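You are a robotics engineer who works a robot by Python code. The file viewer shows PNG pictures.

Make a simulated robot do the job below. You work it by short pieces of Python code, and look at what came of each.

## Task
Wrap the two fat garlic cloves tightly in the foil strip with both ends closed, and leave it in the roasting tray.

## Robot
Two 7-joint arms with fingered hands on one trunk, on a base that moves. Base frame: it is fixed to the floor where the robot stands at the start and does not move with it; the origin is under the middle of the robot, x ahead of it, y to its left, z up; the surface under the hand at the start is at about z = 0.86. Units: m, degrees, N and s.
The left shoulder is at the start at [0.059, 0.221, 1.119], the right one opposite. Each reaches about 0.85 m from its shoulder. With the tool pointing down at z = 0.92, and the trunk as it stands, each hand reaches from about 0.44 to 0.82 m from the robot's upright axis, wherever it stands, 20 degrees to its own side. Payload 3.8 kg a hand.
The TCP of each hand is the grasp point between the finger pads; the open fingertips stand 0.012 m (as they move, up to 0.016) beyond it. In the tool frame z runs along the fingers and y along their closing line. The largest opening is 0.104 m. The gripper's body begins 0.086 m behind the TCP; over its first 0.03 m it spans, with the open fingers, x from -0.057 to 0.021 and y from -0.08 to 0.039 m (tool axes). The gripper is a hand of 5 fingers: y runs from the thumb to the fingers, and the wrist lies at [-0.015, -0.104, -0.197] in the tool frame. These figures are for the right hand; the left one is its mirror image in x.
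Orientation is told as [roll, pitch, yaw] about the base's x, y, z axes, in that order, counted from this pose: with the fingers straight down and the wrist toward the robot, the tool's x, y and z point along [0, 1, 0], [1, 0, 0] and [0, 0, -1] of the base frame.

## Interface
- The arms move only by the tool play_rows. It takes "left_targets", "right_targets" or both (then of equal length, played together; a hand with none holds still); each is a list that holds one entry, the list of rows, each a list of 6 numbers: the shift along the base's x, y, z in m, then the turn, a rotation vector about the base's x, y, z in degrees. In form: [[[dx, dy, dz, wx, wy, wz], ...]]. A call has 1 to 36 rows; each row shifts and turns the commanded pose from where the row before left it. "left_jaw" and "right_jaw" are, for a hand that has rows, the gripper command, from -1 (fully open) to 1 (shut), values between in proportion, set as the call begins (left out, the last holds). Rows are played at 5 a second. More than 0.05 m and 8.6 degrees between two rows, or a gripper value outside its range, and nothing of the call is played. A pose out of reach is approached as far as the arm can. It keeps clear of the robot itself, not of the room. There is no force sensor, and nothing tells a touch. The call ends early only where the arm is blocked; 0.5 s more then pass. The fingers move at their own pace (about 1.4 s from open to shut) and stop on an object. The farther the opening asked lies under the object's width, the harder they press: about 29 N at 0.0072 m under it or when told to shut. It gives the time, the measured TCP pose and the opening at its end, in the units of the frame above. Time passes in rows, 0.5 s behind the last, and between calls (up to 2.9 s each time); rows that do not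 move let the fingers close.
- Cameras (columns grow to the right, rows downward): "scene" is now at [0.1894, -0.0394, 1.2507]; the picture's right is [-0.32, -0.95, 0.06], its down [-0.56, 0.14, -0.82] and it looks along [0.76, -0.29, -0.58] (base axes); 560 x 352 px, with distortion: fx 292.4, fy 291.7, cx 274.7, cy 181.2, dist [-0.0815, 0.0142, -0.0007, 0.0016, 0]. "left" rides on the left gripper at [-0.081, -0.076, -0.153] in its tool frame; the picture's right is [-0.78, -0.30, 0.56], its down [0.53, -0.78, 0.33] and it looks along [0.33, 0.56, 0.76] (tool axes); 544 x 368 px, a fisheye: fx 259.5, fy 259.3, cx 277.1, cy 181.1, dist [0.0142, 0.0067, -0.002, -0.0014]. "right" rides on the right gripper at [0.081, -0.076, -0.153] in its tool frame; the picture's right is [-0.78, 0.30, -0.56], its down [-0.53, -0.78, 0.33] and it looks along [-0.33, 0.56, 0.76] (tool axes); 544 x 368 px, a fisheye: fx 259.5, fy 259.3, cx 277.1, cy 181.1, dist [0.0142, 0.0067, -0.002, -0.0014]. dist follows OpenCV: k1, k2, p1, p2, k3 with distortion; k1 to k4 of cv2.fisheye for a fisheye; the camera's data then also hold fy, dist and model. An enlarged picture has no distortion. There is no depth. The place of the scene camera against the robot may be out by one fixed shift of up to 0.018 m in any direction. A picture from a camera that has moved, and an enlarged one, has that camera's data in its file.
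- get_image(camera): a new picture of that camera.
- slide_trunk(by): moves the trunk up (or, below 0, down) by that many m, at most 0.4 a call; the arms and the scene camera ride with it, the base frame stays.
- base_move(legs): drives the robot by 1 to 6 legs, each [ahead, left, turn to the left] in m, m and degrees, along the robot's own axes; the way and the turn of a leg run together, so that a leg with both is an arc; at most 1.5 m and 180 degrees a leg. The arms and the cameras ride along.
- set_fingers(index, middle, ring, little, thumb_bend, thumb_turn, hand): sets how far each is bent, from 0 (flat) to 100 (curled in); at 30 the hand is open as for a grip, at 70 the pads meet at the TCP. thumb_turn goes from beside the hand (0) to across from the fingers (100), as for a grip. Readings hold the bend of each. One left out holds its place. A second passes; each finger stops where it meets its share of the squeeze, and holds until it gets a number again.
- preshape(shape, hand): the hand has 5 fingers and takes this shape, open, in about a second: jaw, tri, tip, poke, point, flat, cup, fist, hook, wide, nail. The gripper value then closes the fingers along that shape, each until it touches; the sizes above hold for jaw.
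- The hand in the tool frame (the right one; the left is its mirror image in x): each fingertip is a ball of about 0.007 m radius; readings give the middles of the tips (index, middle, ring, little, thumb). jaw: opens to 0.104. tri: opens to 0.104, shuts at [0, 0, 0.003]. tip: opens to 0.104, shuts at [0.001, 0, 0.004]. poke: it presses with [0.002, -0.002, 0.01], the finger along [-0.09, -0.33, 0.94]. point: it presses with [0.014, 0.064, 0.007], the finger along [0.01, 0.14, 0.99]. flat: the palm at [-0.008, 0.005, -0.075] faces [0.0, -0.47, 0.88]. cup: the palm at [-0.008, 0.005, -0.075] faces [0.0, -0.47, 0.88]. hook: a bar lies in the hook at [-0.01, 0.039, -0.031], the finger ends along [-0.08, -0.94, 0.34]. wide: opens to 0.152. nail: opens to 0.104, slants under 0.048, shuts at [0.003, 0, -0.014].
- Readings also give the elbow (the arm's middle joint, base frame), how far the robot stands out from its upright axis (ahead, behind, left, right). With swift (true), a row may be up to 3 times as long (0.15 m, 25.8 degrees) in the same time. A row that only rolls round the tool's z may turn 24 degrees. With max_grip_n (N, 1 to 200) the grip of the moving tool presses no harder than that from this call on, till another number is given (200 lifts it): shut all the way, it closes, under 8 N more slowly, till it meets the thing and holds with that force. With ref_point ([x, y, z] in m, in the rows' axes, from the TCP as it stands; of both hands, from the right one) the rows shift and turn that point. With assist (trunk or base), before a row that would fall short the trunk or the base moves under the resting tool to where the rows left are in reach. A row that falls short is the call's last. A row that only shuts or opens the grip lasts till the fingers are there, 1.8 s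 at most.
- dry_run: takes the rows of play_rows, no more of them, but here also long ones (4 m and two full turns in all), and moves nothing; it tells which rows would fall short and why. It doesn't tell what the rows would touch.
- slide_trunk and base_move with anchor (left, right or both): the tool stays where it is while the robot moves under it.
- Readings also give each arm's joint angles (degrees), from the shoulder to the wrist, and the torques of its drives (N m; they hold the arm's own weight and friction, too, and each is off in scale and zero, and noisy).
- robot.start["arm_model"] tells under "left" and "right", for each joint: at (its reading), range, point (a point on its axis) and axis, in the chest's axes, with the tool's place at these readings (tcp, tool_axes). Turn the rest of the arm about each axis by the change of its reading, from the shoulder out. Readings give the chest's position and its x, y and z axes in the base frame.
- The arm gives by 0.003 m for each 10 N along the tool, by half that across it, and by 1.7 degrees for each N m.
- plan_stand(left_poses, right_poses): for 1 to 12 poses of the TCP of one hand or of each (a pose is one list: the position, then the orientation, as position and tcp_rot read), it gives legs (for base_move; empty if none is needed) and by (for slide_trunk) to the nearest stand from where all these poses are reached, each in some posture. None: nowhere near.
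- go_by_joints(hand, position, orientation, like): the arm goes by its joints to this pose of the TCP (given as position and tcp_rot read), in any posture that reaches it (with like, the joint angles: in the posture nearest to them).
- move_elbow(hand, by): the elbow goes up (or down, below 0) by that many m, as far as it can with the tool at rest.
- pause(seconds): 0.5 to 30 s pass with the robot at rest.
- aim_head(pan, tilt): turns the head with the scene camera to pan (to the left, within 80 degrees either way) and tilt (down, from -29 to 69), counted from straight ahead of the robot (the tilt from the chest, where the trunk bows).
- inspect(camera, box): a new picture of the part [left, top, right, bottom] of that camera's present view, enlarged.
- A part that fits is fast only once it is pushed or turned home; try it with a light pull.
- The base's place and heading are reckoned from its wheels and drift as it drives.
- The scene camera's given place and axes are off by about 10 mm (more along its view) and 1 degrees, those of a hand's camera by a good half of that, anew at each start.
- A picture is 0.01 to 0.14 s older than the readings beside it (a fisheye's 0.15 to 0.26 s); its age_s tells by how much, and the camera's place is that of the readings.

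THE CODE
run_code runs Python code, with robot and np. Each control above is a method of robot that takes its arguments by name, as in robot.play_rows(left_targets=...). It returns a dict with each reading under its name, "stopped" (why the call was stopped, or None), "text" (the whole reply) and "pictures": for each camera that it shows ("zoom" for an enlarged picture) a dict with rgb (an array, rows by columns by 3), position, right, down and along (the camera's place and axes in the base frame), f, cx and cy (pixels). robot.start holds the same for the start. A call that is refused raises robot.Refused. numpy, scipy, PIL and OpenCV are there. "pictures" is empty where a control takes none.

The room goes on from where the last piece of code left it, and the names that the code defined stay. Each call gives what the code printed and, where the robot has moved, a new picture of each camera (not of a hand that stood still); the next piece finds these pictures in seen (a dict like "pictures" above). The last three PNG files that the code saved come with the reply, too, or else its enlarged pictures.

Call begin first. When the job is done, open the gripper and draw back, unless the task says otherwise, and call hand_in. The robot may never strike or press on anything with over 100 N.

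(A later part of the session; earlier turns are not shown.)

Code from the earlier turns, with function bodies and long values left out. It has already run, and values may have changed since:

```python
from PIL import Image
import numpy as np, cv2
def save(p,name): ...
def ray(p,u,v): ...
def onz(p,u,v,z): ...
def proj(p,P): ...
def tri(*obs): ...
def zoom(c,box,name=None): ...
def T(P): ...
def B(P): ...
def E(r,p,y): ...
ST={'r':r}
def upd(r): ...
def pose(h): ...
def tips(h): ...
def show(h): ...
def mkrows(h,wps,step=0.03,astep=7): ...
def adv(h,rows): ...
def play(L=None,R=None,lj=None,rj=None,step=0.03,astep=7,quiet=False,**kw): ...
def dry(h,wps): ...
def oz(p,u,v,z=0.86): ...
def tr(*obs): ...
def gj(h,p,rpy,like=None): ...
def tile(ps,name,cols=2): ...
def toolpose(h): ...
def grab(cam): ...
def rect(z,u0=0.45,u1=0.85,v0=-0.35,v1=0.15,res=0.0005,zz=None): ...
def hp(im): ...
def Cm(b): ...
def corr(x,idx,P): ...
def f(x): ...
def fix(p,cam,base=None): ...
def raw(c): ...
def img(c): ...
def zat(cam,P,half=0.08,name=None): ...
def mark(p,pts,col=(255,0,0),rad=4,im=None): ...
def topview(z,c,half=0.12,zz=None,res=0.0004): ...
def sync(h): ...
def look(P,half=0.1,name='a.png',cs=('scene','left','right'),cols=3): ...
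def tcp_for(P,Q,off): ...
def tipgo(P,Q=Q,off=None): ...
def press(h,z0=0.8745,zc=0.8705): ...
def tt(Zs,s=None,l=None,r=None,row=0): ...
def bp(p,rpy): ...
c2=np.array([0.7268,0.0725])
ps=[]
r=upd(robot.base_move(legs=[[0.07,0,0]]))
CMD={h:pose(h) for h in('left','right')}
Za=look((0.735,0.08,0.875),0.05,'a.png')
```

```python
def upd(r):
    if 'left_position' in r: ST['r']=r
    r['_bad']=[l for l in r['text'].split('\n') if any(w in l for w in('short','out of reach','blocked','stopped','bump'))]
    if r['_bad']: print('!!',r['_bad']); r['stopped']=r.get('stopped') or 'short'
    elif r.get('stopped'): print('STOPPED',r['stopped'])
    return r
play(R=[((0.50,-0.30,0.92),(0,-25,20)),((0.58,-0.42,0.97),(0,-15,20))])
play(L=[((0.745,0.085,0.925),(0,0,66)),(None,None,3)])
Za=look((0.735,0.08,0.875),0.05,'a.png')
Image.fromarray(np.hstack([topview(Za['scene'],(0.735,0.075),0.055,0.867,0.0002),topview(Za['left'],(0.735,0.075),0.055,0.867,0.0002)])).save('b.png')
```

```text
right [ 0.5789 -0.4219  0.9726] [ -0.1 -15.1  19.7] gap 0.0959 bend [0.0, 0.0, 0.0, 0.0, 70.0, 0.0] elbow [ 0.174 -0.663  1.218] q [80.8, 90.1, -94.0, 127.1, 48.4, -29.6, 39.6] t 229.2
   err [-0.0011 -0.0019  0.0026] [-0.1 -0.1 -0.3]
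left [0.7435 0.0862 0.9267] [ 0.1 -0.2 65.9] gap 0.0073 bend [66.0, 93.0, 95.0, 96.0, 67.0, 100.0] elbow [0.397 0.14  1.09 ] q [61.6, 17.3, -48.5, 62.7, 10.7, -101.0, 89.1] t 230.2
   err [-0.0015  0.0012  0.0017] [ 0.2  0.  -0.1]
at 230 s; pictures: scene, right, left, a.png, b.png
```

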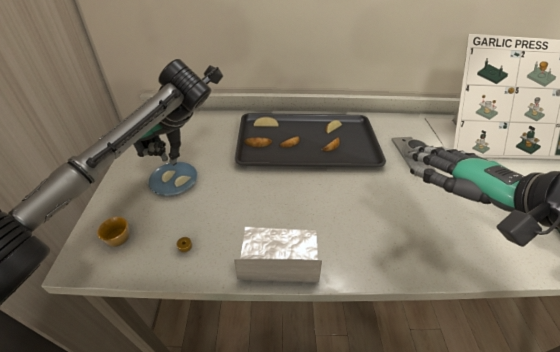

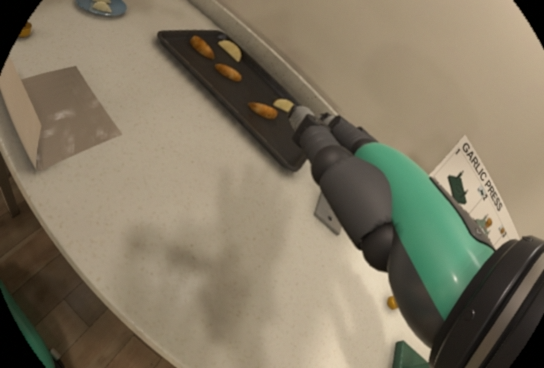

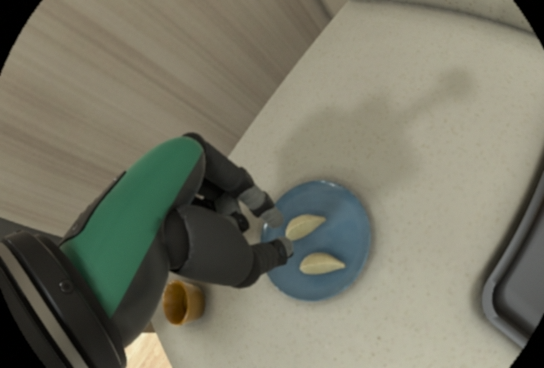

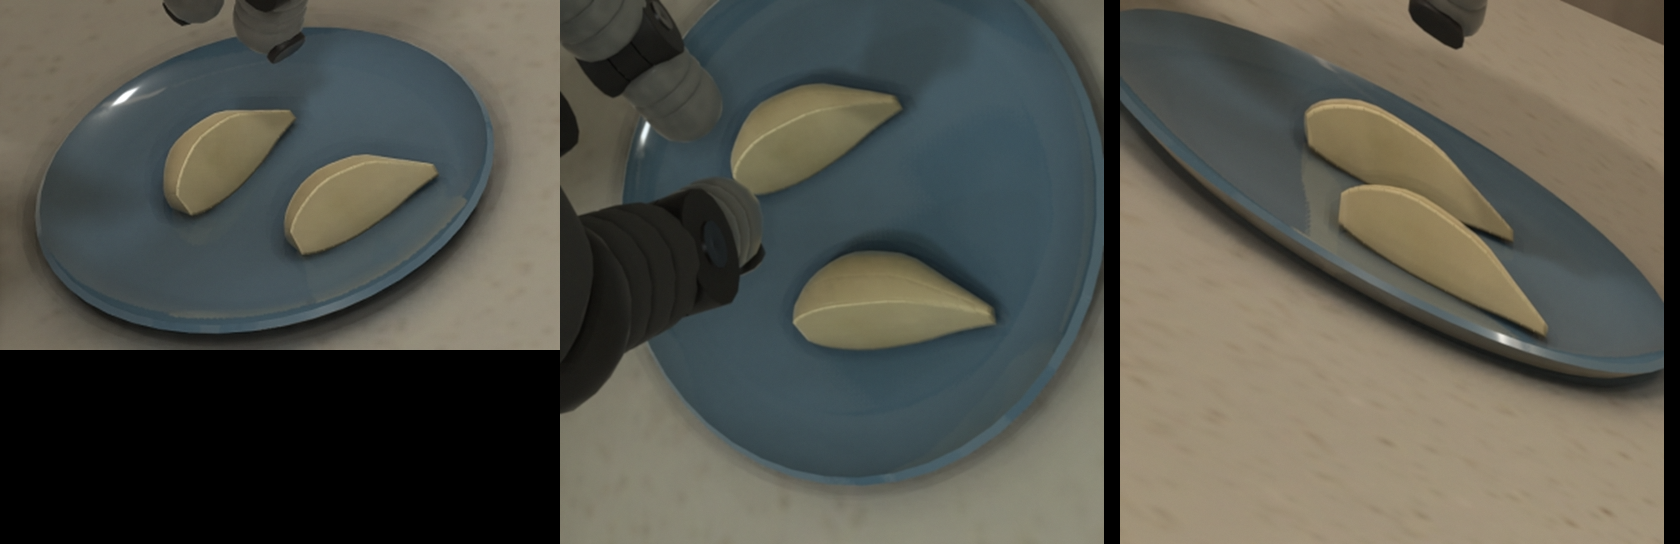

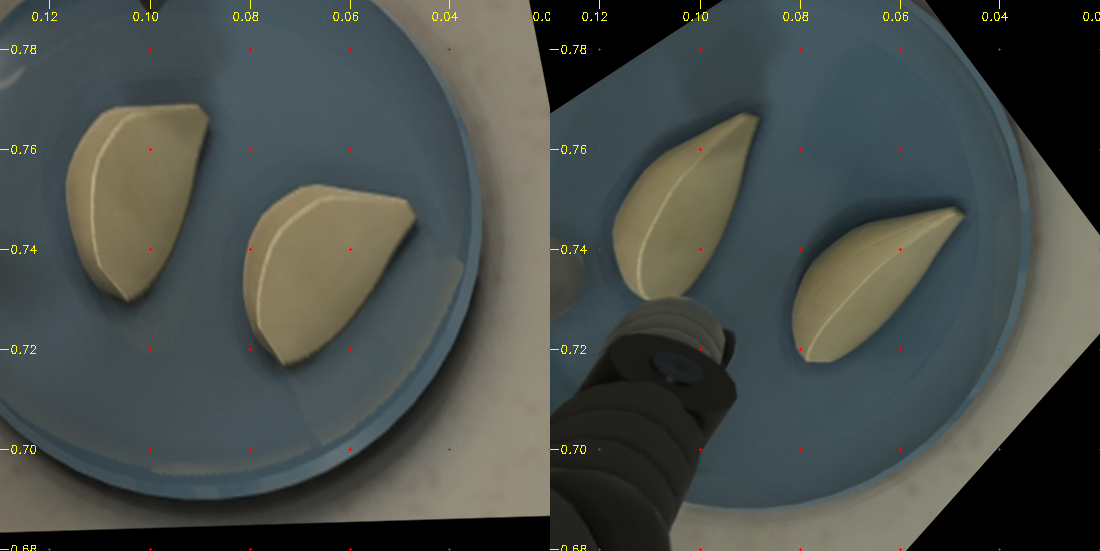

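```python
play(L=[((0.771,0.0875,0.90),(0,0,66)),((0.771,0.0875,0.878),None,4)],quiet=True)
play(L=[((0.741,0.102,0.878),None,8),((0.748,0.099,0.879),None,2),((0.748,0.099,0.925),None,3),(None,None,2)])
Za=look((0.735,0.08,0.875),0.05,'a.png')
Image.fromarray(np.hstack([topview(Za['scene'],(0.735,0.08),0.055,0.867,0.0002),topview(Za['left'],(0.735,0.08),0.055,0.867,0.0002)])).save('b.png')
```

```text
left [0.7453 0.0992 0.923 ] [ 0.  -0.3 65.9] gap 0.0073 bend [66.0, 93.0, 95.0, 96.0, 67.0, 100.0] elbow [0.387 0.148 1.093] q [61.6, 18.8, -48.4, 62.7, 11.4, -99.9, 88.3] t 234.8
   err [-0.0027  0.0002 -0.002 ] [ 0.3 -0.1 -0.1]
at 235 s; pictures: scene, left, a.png, b.png
```

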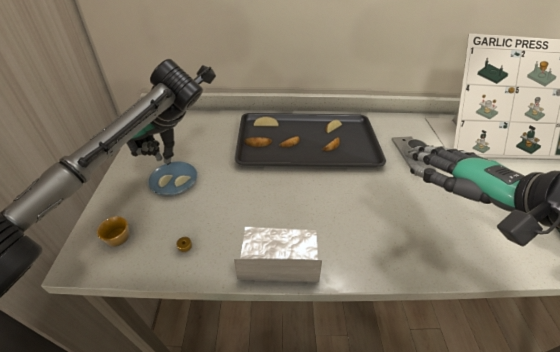

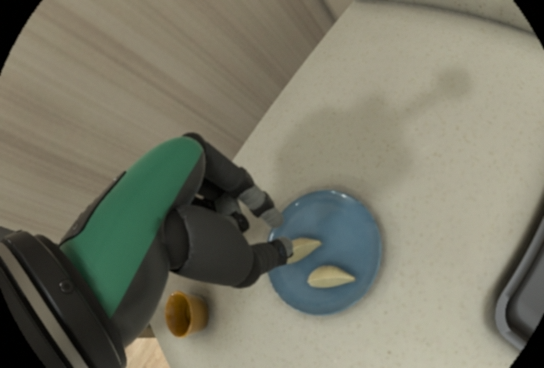

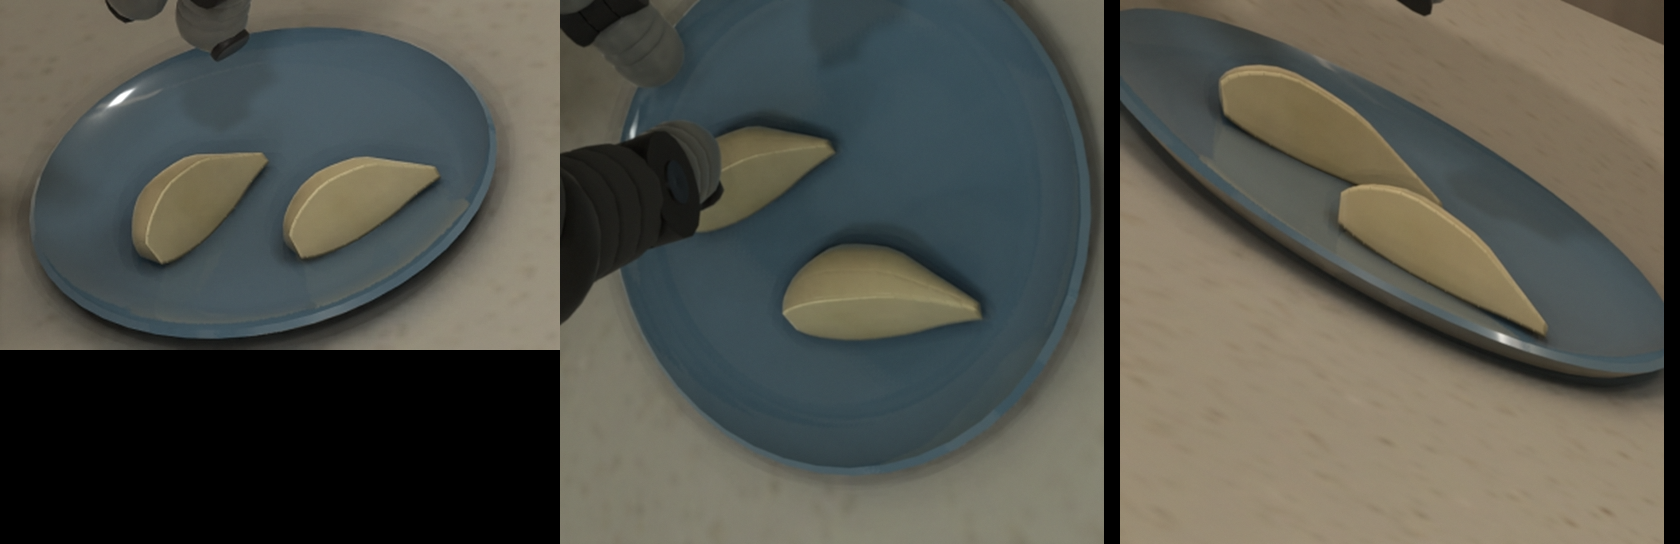

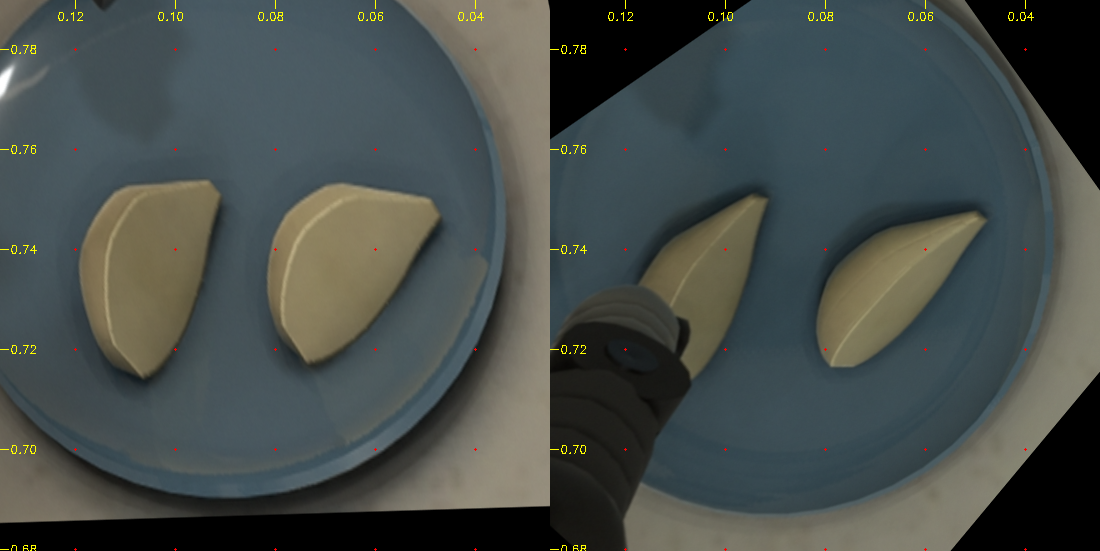

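```python
upd(robot.preshape(shape='nail',hand='left'))
def mid_off(h):
    f_=np.array(ST['r'][h+'_fingertips']); return (f_[0]+f_[4])/2
play(L=[((0.7345,0.067,0.90),(0,0,41)),(None,None,3)],lj=0.5)
off=mid_off('left');print(off)
P=tcp_for((0.7343,0.0672,0.88),(0,0,41),off)
play(L=[((P[0],P[1],0.866),None,5),(None,None,2)]);print(tips('left')[[0,4]])
def probe(h,z0,z1,dz=0.0015,lim=0.0017):
    p=CMD[h][0]
    for z in np.arange(z0,z1-1e-6,-dz):
        r=play(**{h[0].upper():[((p[0],p[1],z),None),(None,None,2)]},quiet=True)
        e=pose(h)[0]-CMD[h][0]
        print(round(z,4),e,tips(h)[:,2],r[h+'_joint torques'])
        if e[2]>lim: break
probe('left',0.862,0.856)
Z=look((0.735,0.07,0.875),0.05,'a.png')
```

```text
left [0.7315 0.068  0.901 ] [ 0.2 -0.3 41. ] gap 0.0258 bend [72.0, 94.0, 96.0, 97.0, 50.0, 100.0] elbow [0.362 0.181 1.065] q [54.5, 25.9, -50.2, 77.3, 15.2, -88.9, 73.8] t 237.6
   err [-0.003  0.001  0.001] [ 0.3 -0.1  0. ]
[-0.0025 -0.0002 -0.0155]
left [0.7314 0.0691 0.8682] [ 0.2 -0.2 41. ] gap 0.0258 bend [71.0, 93.0, 95.0, 96.0, 50.0, 100.0] elbow [0.359 0.177 1.058] q [52.3, 25.0, -50.9, 74.4, 13.6, -85.0, 75.0] t 239.3
   err [-0.0014 -0.0002  0.0022] [ 0.3 -0.   0. ]
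[[0.7487 0.0809 0.8809]
 [0.7179 0.0549 0.8836]]
0.862 [-0.0008 -0.0011  0.0016] [0.8763 0.9104 0.9188 0.9253 0.879 ] [15.66, 2.0, 4.91, 4.57, -0.77, 0.21, 0.04]
0.8605 [-0.0026 -0.0013  0.0027] [0.8759 0.91   0.9184 0.9249 0.8786] [15.81, 1.68, 4.9, 4.27, -0.61, 0.18, -0.05]
at 241 s; pictures: scene, left, a.png
```

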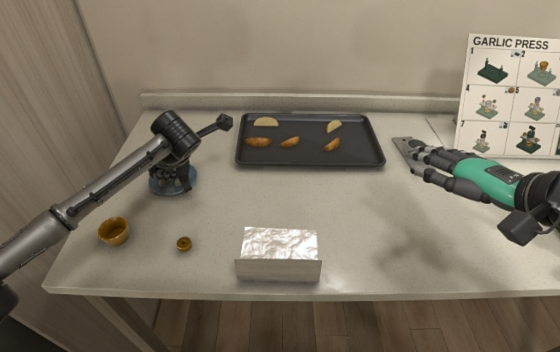

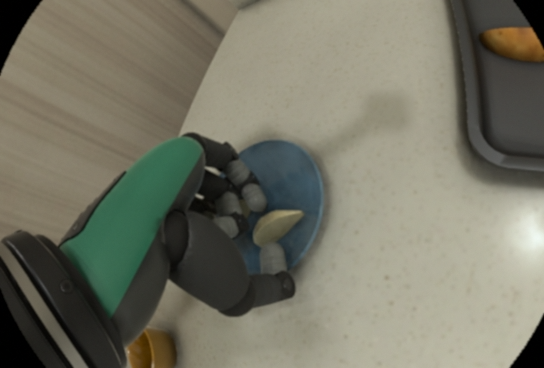

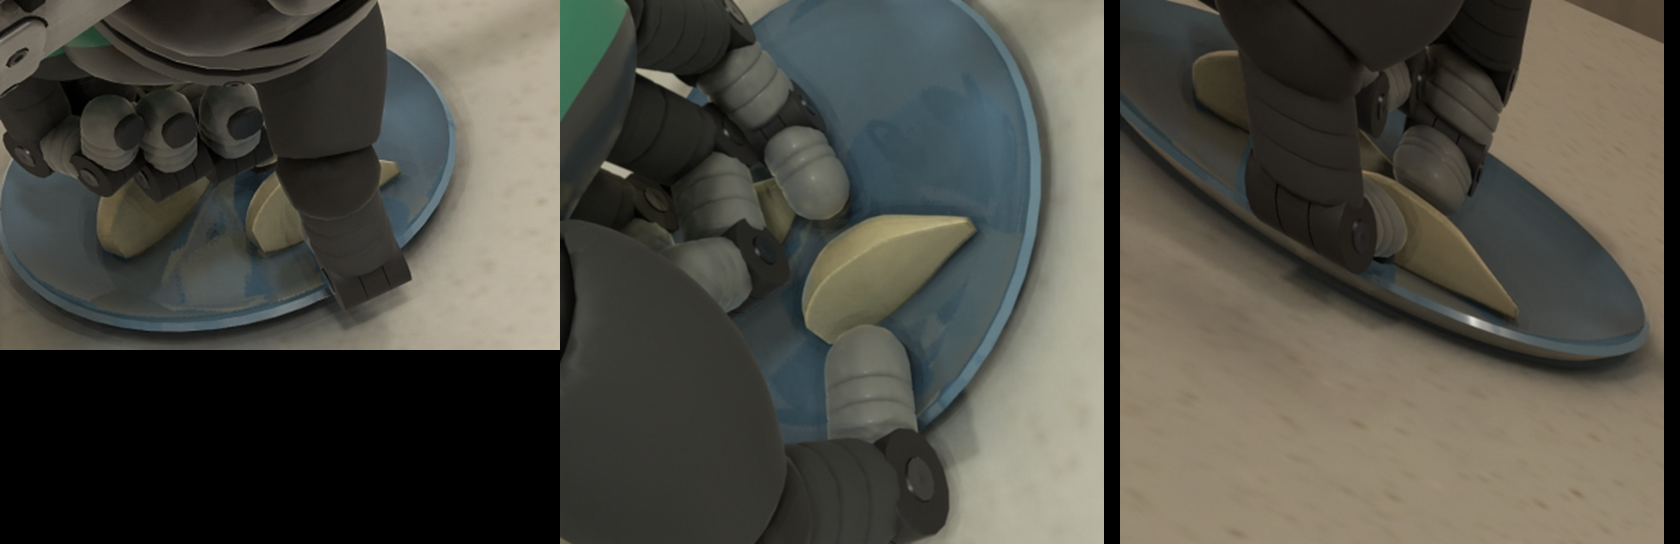

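```python
p=CMD['left'][0].copy()
play(L=[((p[0]+0.002,p[1]-0.001,0.8645),None,2),(None,None,2)],lj=0.6,quiet=True)
play(L=[((p[0]+0.019,p[1]+0.014,0.8635),None,8),(None,None,1)]);print(tips('left')[[0,4]])
probe('left',0.861,0.856)
Z=look((0.75,0.08,0.875),0.05,'a.png')
```

```text
left [0.7513 0.0833 0.8653] [ 0.2 -0.2 41. ] gap 0.0215 bend [72.0, 93.0, 95.0, 96.0, 50.0, 100.0] elbow [0.369 0.171 1.065] q [55.1, 24.1, -51.7, 67.8, 15.1, -81.2, 73.2] t 243.6
   err [-0.0005  0.0001  0.0018] [ 0.3 -0.   0. ]
[[0.7674 0.0932 0.8795]
 [0.739  0.0689 0.8798]]
0.861 [-0.0018 -0.0011  0.0021] [0.8773 0.9104 0.9184 0.9248 0.8776] [16.35, 2.19, 4.71, 4.65, -0.76, 0.21, 0.0]
at 244 s; pictures: scene, left, a.png
```

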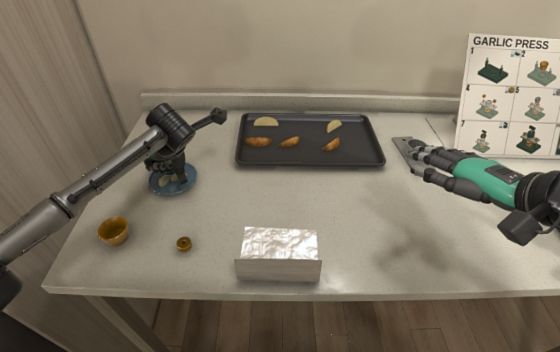

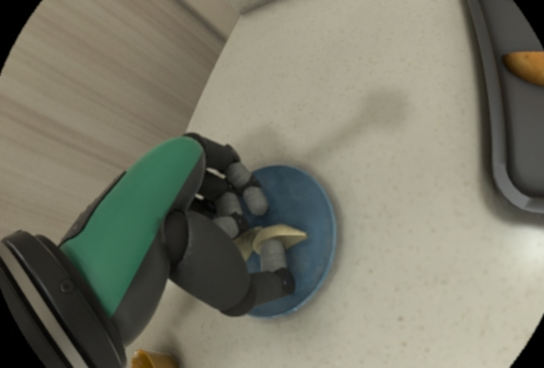

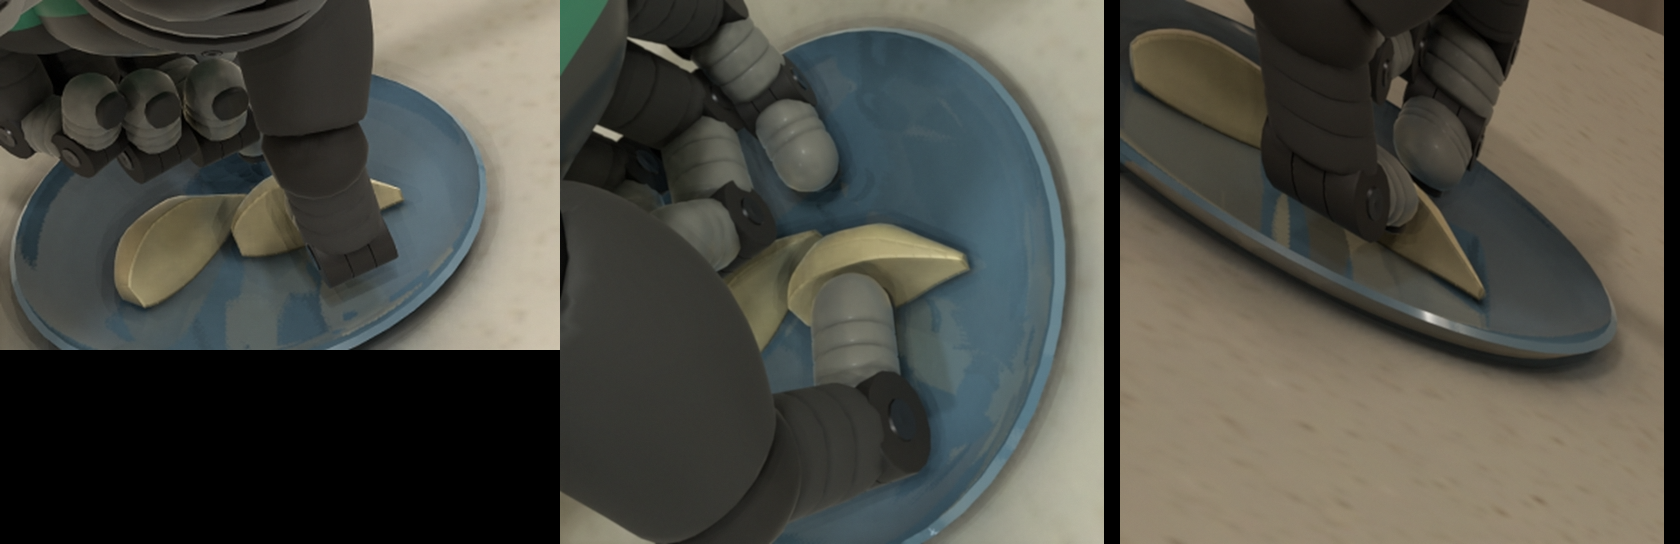

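```python
probe('left',0.859,0.8545,lim=0.0032)
play(L=[(None,None,6)],lj=1,max_grip_n=4);print(tips('left')[[0,4]])
p=CMD['left'][0].copy()
play(L=[((p[0],p[1],p[2]+0.012),None,3)])
for i in range(3):
    r=upd(robot.pause(seconds=1.5)); print(r['left_finger_gap'],r['left_fingertips'][0],r['left_fingertips'][4])
Z=look((0.75,0.08,0.88),0.045,'a.png')
```

```text
0.859 [-0.0014 -0.0003  0.003 ] [0.8762 0.9093 0.9173 0.9237 0.8765] [16.24, 2.68, 5.01, 4.42, -0.72, 0.2, -0.02]
0.8575 [-0.0014  0.0007  0.0007] [0.8724 0.9055 0.9135 0.9199 0.8727] [16.19, 1.88, 4.77, 4.6, -0.75, 0.2, 0.0]
0.856 [-0.0027  0.0003  0.0011] [0.8713 0.9044 0.9124 0.9188 0.8716] [16.31, 2.16, 4.73, 4.5, -0.75, 0.22, 0.0]
0.8545 [-0.0014 -0.0003  0.0023] [0.8704 0.9041 0.9121 0.9185 0.8713] [15.05, 2.0, 4.35, 4.15, -0.5, 0.04, -0.03]
left [0.75   0.0828 0.8571] [ 0.2 -0.2 40.9] gap 0.0135 bend [74.0, 98.0, 99.0, 100.0, 50.0, 100.0] elbow [0.363 0.172 1.067] q [54.5, 23.9, -51.8, 67.2, 14.6, -80.2, 73.5] t 248.7
   err [-0.0018 -0.0005  0.0026] [ 0.3 -0.  -0.1]
[[0.7616 0.0883 0.8712]
 [0.7401 0.0712 0.8726]]
left [0.7485 0.0845 0.8699] [ 0.2 -0.2 41. ] gap 0.01 bend [74.0, 98.0, 100.0, 100.0, 50.0, 100.0] elbow [0.369 0.173 1.064] q [54.9, 24.4, -51.3, 68.8, 15.0, -81.8, 73.0] t 249.8
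   err [-0.0032  0.0012  0.0034] [ 0.3 -0.   0. ]
0.0099 [-0.0033, 0.012, -0.0128] [-0.002, -0.0132, -0.0156]
0.0099 [-0.0033, 0.012, -0.0128] [-0.002, -0.0132, -0.0156]
0.0097 [-0.0041, 0.0117, -0.013] [-0.0028, -0.0131, -0.0154]
at 254 s; pictures: scene, left, a.png
```

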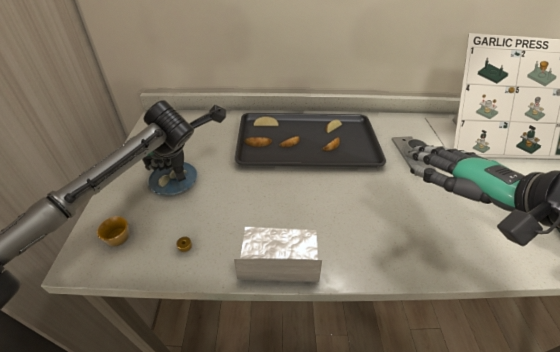

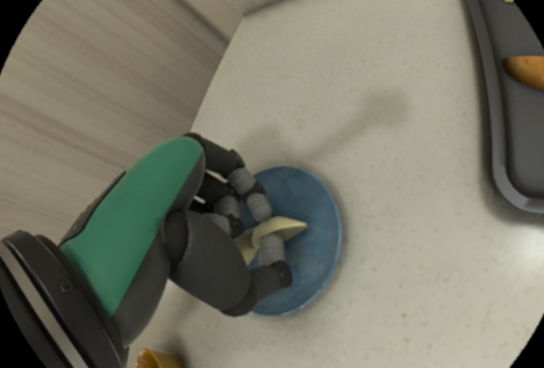

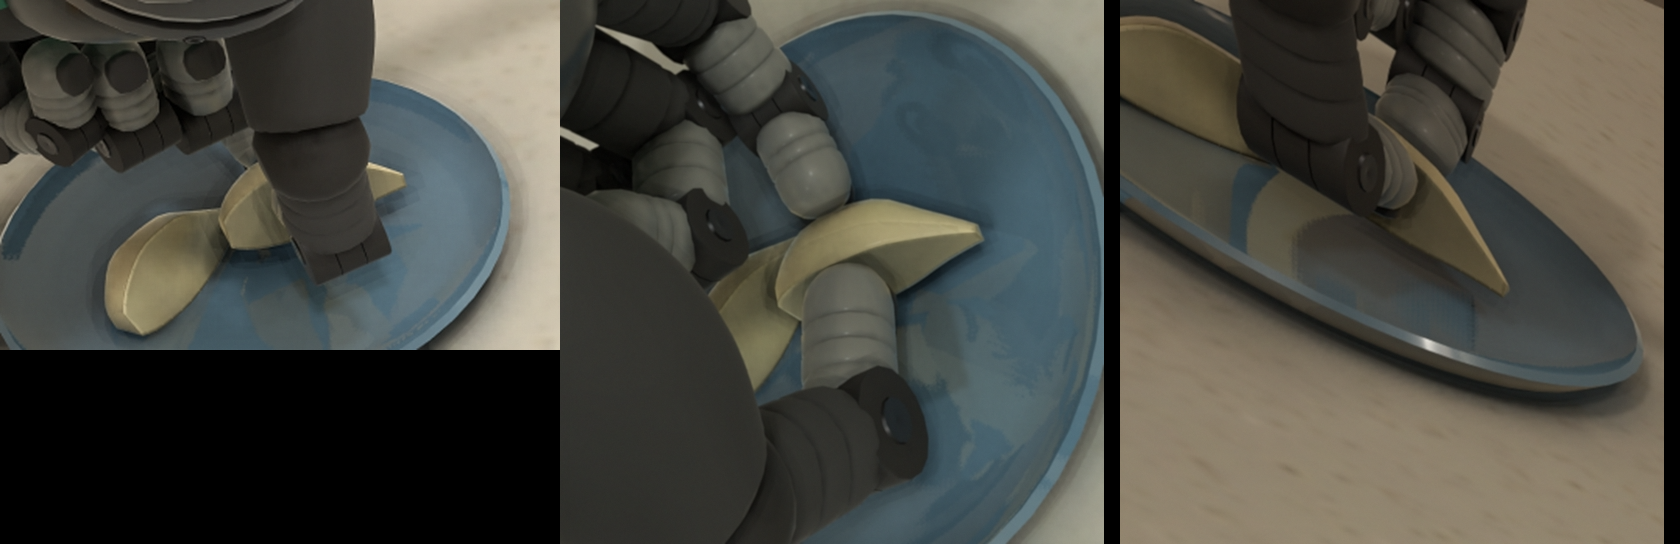

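```python
p=CMD['left'][0].copy()
wps=[((p[0],p[1],0.885),None,2),((0.70,-0.02,0.882),(0,0,0)),((0.66,-0.15,0.872),(0,0,-60)),((0.61,-0.182,0.868),(0,0,-90)),((0.5395,-0.183,0.864),(0,0,-90),5),(None,None,1)]
d=dry('left',wps)
if 'every row' in d['text']:
    play(L=wps,astep=8)
    print(tips('left')[[0,4]])
    Z=look((0.535,-0.165,0.875),0.08,'a.png')
```

```text
every row is in reach
left fingertips at the last pose, as now bent (base frame): [[0.421, -0.382, 0.879], [0.438, -0.374, 0.921], [0.454, -0.377, 0.928], [0.465, -0.38, 0.933], [0.431, -0.359, 0.881]]
left [ 0.5393 -0.1807  0.8642] [ -0.2  -0.2 -89.8] gap 0.0096 bend [74.0, 98.0, 100.0, 100.0, 50.0, 100.0] elbow [0.35  0.18  1.055] q [52.2, 27.2, -65.1, 93.6, 76.0, -63.9, -37.9] t 259.8
   err [-0.0002  0.0023  0.0002] [-0.2  0.2  0.2]
[[ 0.5353 -0.1923  0.8773]
 [ 0.5365 -0.1675  0.8796]]
at 260 s; pictures: scene, left, a.png
```

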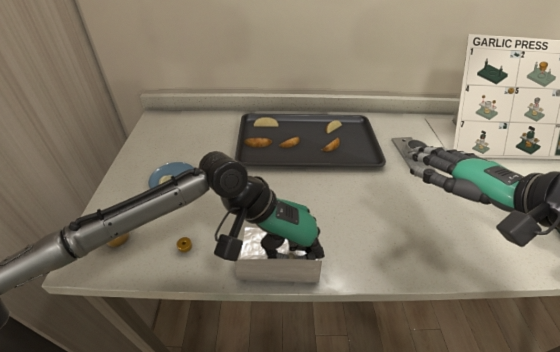

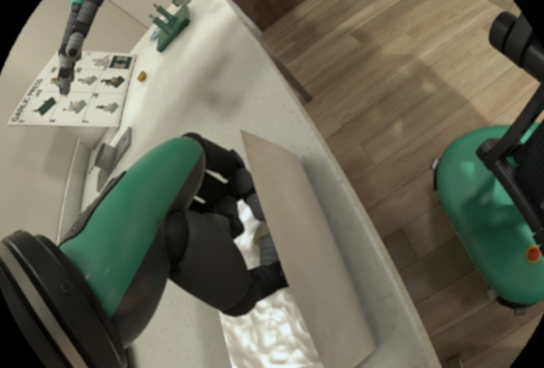

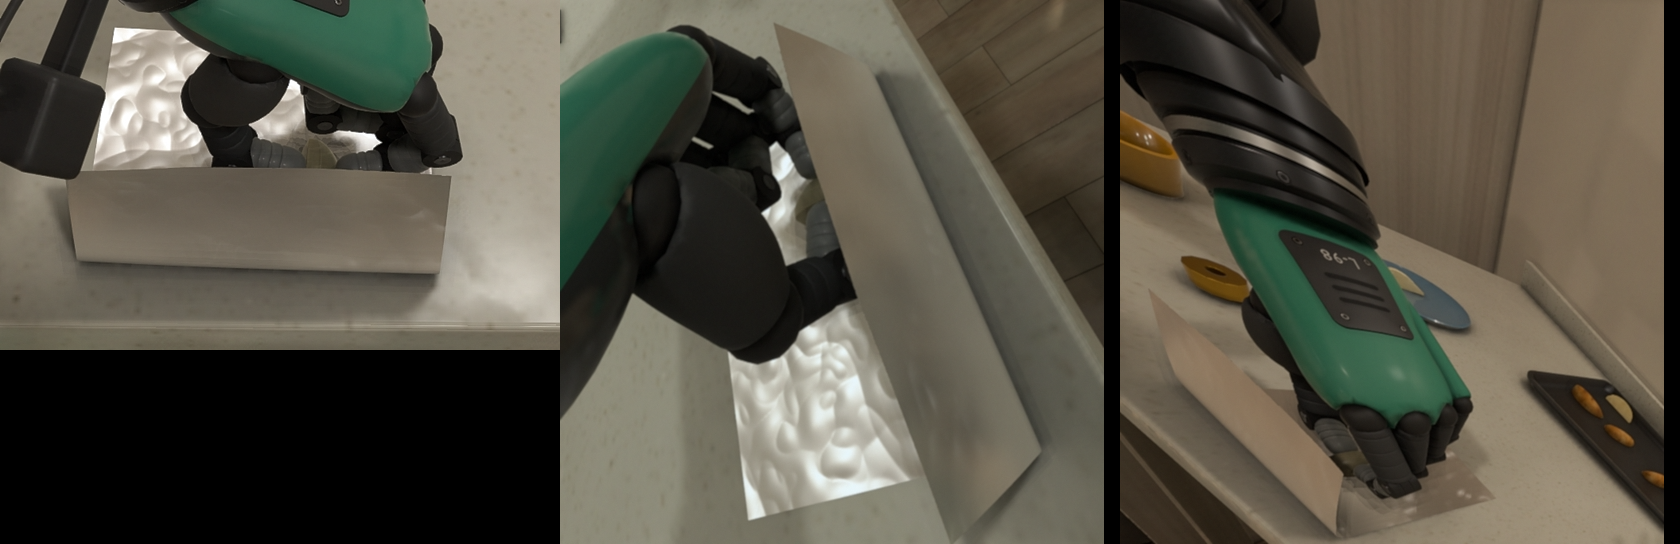

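```python
play(L=[((0.5395,-0.183,0.8565),None,3),(None,None,1)])
play(L=[(None,None,4)],lj=0.45)
play(L=[((0.542,-0.183,0.89),None,4),((0.60,-0.17,0.93),None),((0.66,-0.13,0.95),(0,0,-60))])
Z=look((0.54,-0.16,0.87),0.08,'a.png')
```

```text
left [ 0.5373 -0.183   0.8576] [ -0.3  -0.2 -89.9] gap 0.0097 bend [74.0, 98.0, 100.0, 100.0, 50.0, 100.0] elbow [0.349 0.181 1.053] q [51.6, 27.0, -65.3, 93.0, 75.7, -63.3, -38.5] t 260.6
   err [-0.0022  0.      0.0011] [-0.2  0.3  0.1]
left [ 0.5373 -0.1831  0.8591] [ -0.3  -0.2 -89.8] gap 0.0278 bend [71.0, 93.0, 95.0, 96.0, 50.0, 100.0] elbow [0.349 0.181 1.053] q [51.6, 27.0, -65.3, 92.9, 75.7, -63.3, -38.5] t 262.5
   err [-0.0022 -0.0001  0.0026] [-0.2  0.3  0.2]
left [ 0.6591 -0.1293  0.9522] [ -0.3  -0.1 -59.9] gap 0.0278 bend [71.0, 93.0, 95.0, 96.0, 50.0, 100.0] elbow [0.376 0.187 1.1  ] q [62.6, 27.9, -59.1, 85.5, 70.0, -65.1, -14.0] t 265.3
   err [-0.0009  0.0007  0.0022] [-0.2  0.2  0.1]
at 265 s; pictures: scene, left, a.png
```

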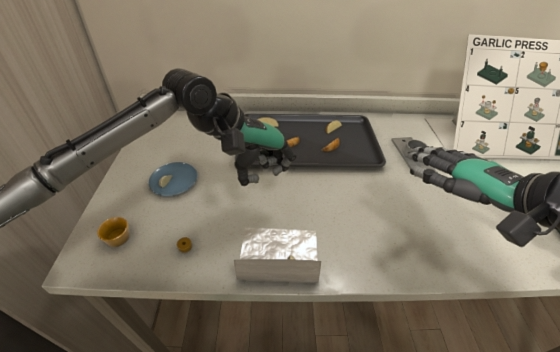

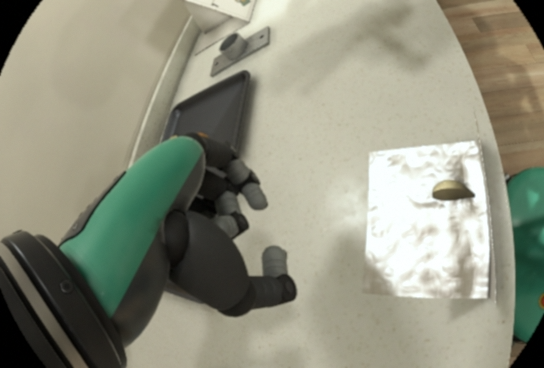

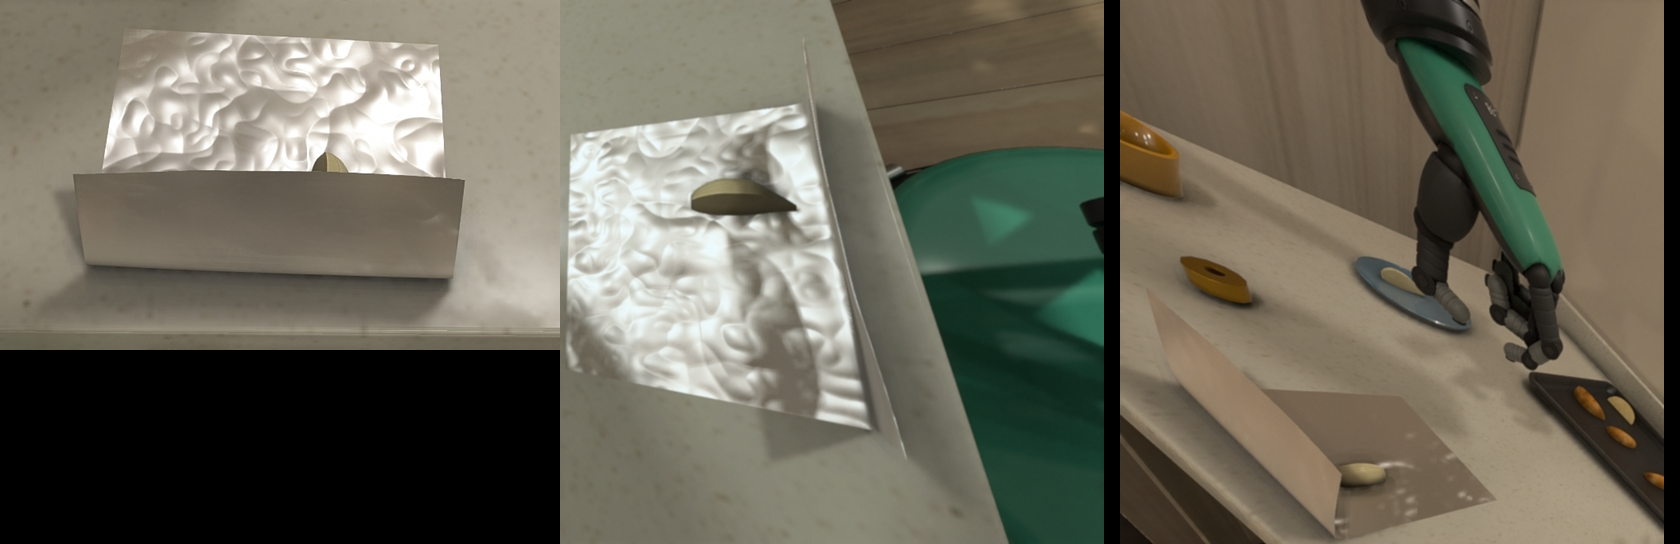

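```python
Zf=Z
play(L=[((0.70,0.0,0.94),(0,0,0)),((0.715,0.085,0.92),(0,0,60)),(None,None,3)],lj=0.5)
Za=look((0.735,0.095,0.875),0.05,'a.png')
Image.fromarray(np.hstack([topview(Za['scene'],(0.735,0.09),0.055,0.867,0.0002),topview(Za['left'],(0.735,0.09),0.055,0.867,0.0002)])).save('b.png')
Image.fromarray(topview(Zf['left'],(0.55,-0.155),0.085,0.863,0.0003)).save('c.png')
```

```text
left [0.7124 0.085  0.92  ] [-0.2 -0.3 60.1] gap 0.0264 bend [71.0, 93.0, 95.0, 96.0, 50.0, 100.0] elbow [0.376 0.179 1.082] q [58.7, 26.4, -53.8, 77.2, 17.4, -101.5, 90.6] t 269.6
   err [-0.0026 -0.     -0.    ] [ 0.2 -0.3  0.1]
at 270 s; pictures: scene, left, a.png, b.png, c.png
```

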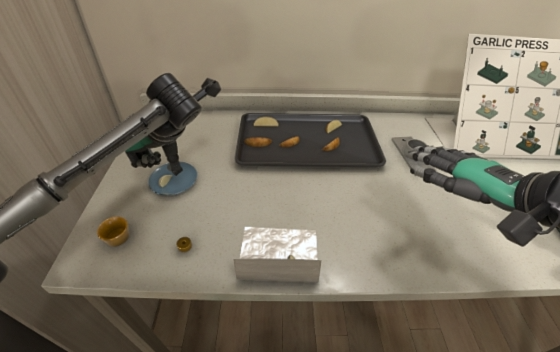

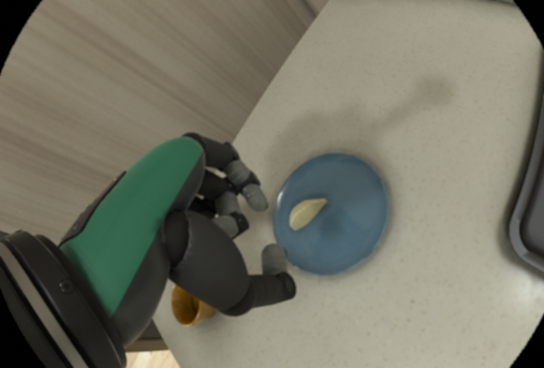

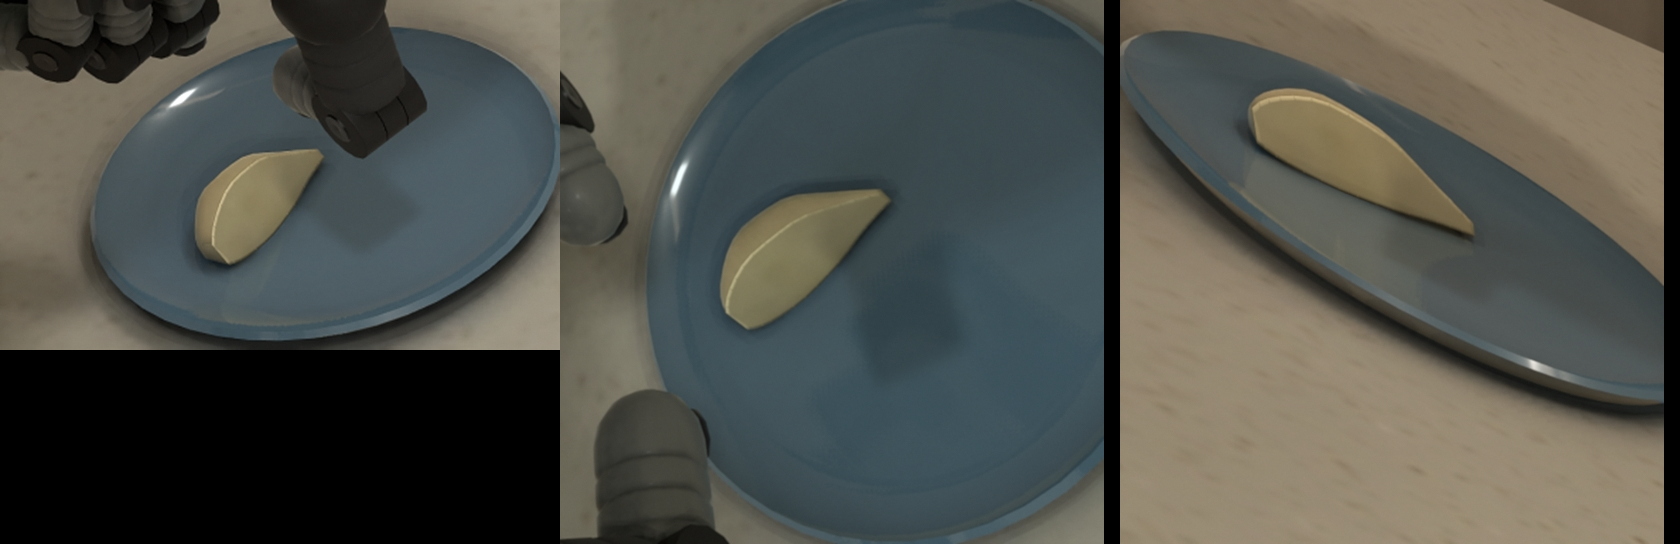

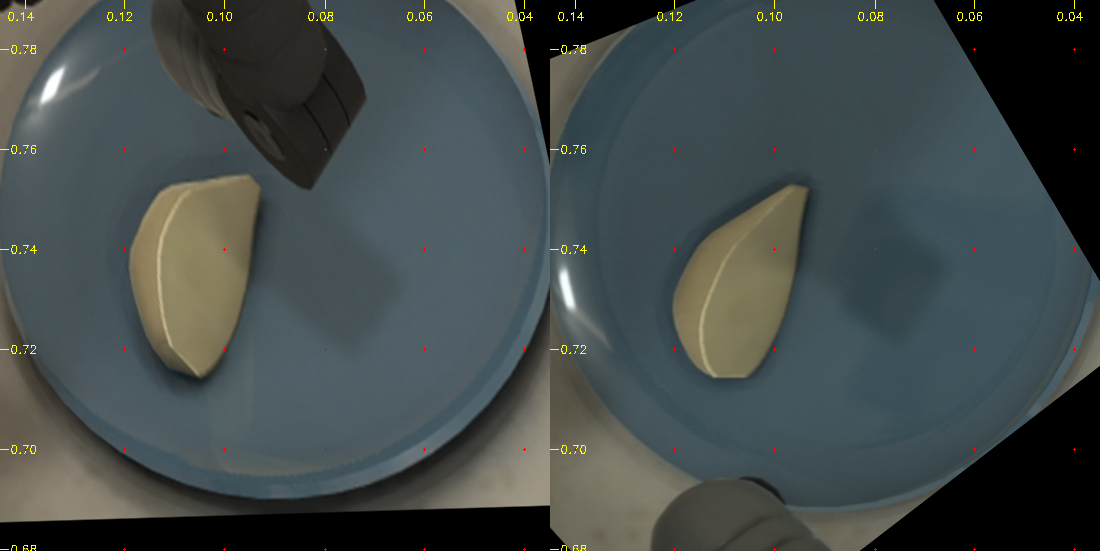

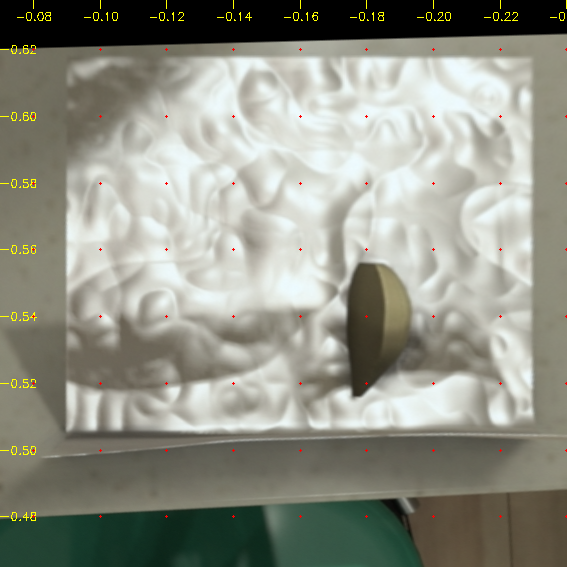

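```python
off=np.array([-0.0025,-0.0002,-0.0155]); n_=np.array([0.309,0.951,0])
P=tcp_for((0.7335,0.106,0.88),(0,0,72),off)
play(L=[((P[0],P[1],0.89),(0,0,72)),((P[0],P[1],0.8645),None,5),(None,None,1)]);print(tips('left')[[0,4]])
P1=P-0.018*n_; P2=P-0.013*n_
play(L=[((P1[0],P1[1],0.864),None,6),((P2[0],P2[1],0.862),None,2),(None,None,1)],lj=0.55)
probe('left',0.859,0.8545,lim=0.0035)
Z=look((0.73,0.093,0.875),0.045,'a.png')
```

```text
left [0.7296 0.1073 0.8647] [-0.1 -0.1 72. ] gap 0.0257 bend [71.0, 93.0, 95.0, 96.0, 50.0, 100.0] elbow [0.379 0.147 1.079] q [58.9, 19.4, -53.3, 59.1, 13.7, -96.7, 97.6] t 271.5
   err [-0.0016  0.0003  0.0002] [ 0.1 -0.1 -0. ]
[[0.7375 0.1255 0.8777]
 [0.725  0.0863 0.8792]]
left [0.725  0.0928 0.8635] [ 0.  -0.1 72. ] gap 0.0233 bend [71.0, 93.0, 95.0, 96.0, 50.0, 100.0] elbow [0.384 0.146 1.079] q [59.0, 18.7, -55.1, 59.7, 14.6, -97.5, 99.6] t 273.6
   err [-0.0022 -0.0018  0.0015] [ 0.1 -0.   0. ]
0.859 [-0.0013 -0.0003  0.0011] [0.8729 0.9069 0.914  0.9219 0.8759] [16.73, 1.17, 4.13, 3.99, -0.78, -0.09, 0.01]
0.8575 [-0.0016 -0.0018  0.0013] [0.8716 0.9056 0.9127 0.9206 0.8746] [16.22, 1.68, 3.98, 3.7, -0.6, -0.17, -0.04]
0.856 [-0.0016 -0.0009  0.0012] [0.87   0.904  0.9112 0.9191 0.873 ] [15.36, 1.16, 3.73, 4.02, -0.5, -0.14, -0.05]
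0.8545 [-0.0021  0.0007  0.002 ] [0.871  0.9033 0.9105 0.9184 0.8723] [14.54, 1.73, 3.45, 3.79, -0.38, -0.08, -0.05]
at 276 s; pictures: scene, left, a.png
```

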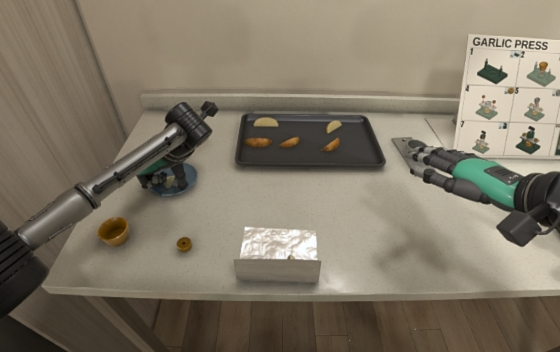

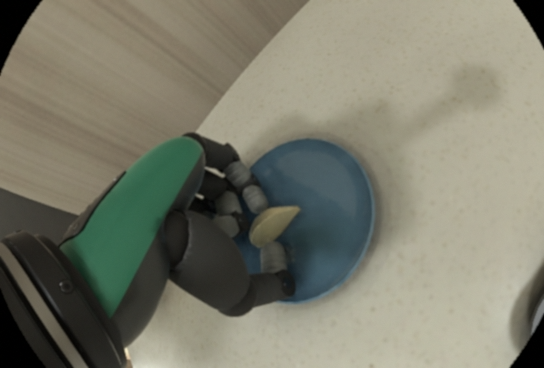

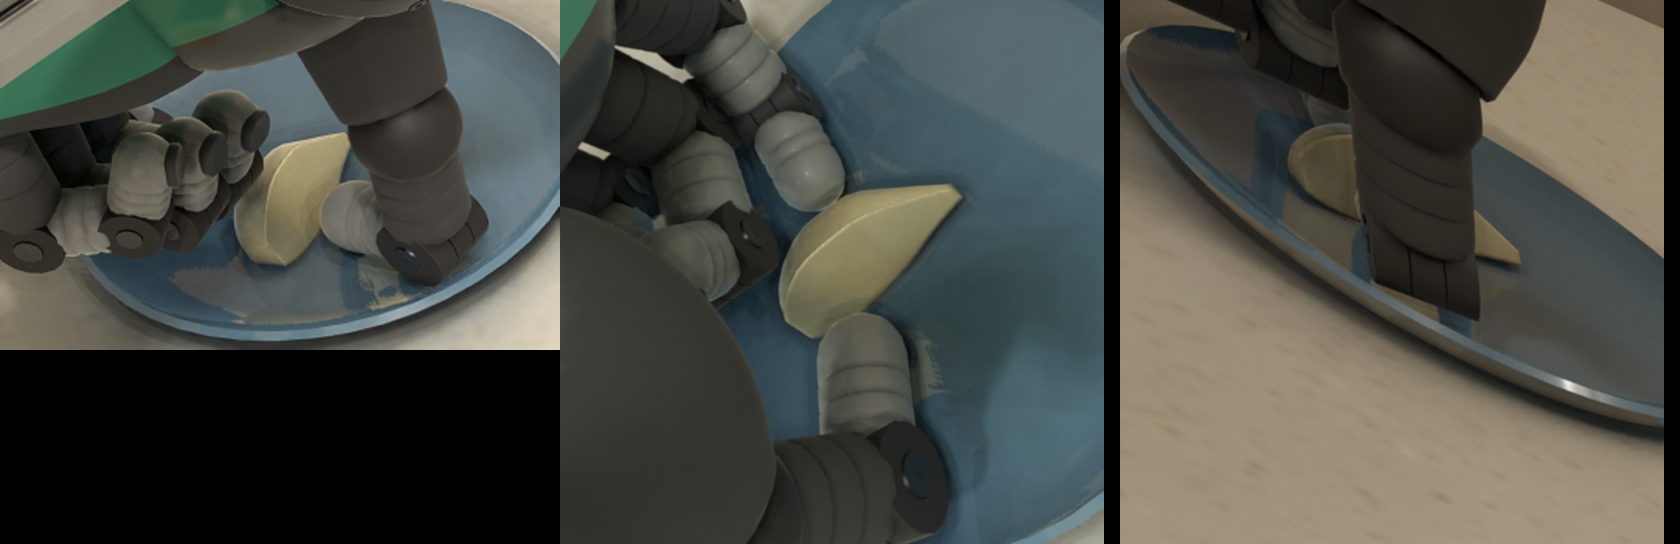

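```python
p=CMD['left'][0].copy()+[0.003,-0.0007,0]
play(L=[((p[0],p[1],0.858),(0,0,76),2),((p[0],p[1],0.855),None,2),(None,None,1)],quiet=True)
play(L=[(None,None,6)],lj=1,max_grip_n=4);print(tips('left')[[0,4]])
play(L=[((p[0],p[1],0.866),None,3)])
for i in range(3):
    r=upd(robot.pause(seconds=1.5)); print(r['left_finger_gap'],r['left_fingertips'][0],r['left_fingertips'][4])
Z=look((0.73,0.093,0.88),0.045,'a.png')
```

```text
left [0.7274 0.093  0.858 ] [ 0.   0.1 76. ] gap 0.0131 bend [74.0, 97.0, 99.0, 100.0, 50.0, 100.0] elbow [0.389 0.133 1.079] q [60.0, 15.9, -54.4, 54.2, 13.9, -97.3, 101.9] t 278.9
   err [-0.0027 -0.0009  0.003 ] [-0.1  0.  -0. ]
[[0.7335 0.1052 0.8716]
 [0.7267 0.0772 0.8732]]
left [0.7291 0.093  0.868 ] [ 0.  0. 76.] gap 0.0108 bend [74.0, 98.0, 100.0, 100.0, 50.0, 100.0] elbow [0.39  0.134 1.081] q [60.4, 16.5, -54.0, 55.8, 14.0, -98.9, 101.5] t 280.0
   err [-0.001  -0.0009  0.002 ] [-0.  0.  0.]
0.0101 [-0.0031, 0.0113, -0.0125] [-0.0031, -0.0155, -0.0152]
0.0111 [-0.0035, 0.0109, -0.0135] [-0.0014, -0.0145, -0.0143]
0.0111 [-0.0035, 0.0109, -0.0135] [-0.0014, -0.0145, -0.0143]
at 284 s; pictures: scene, left, a.png
```

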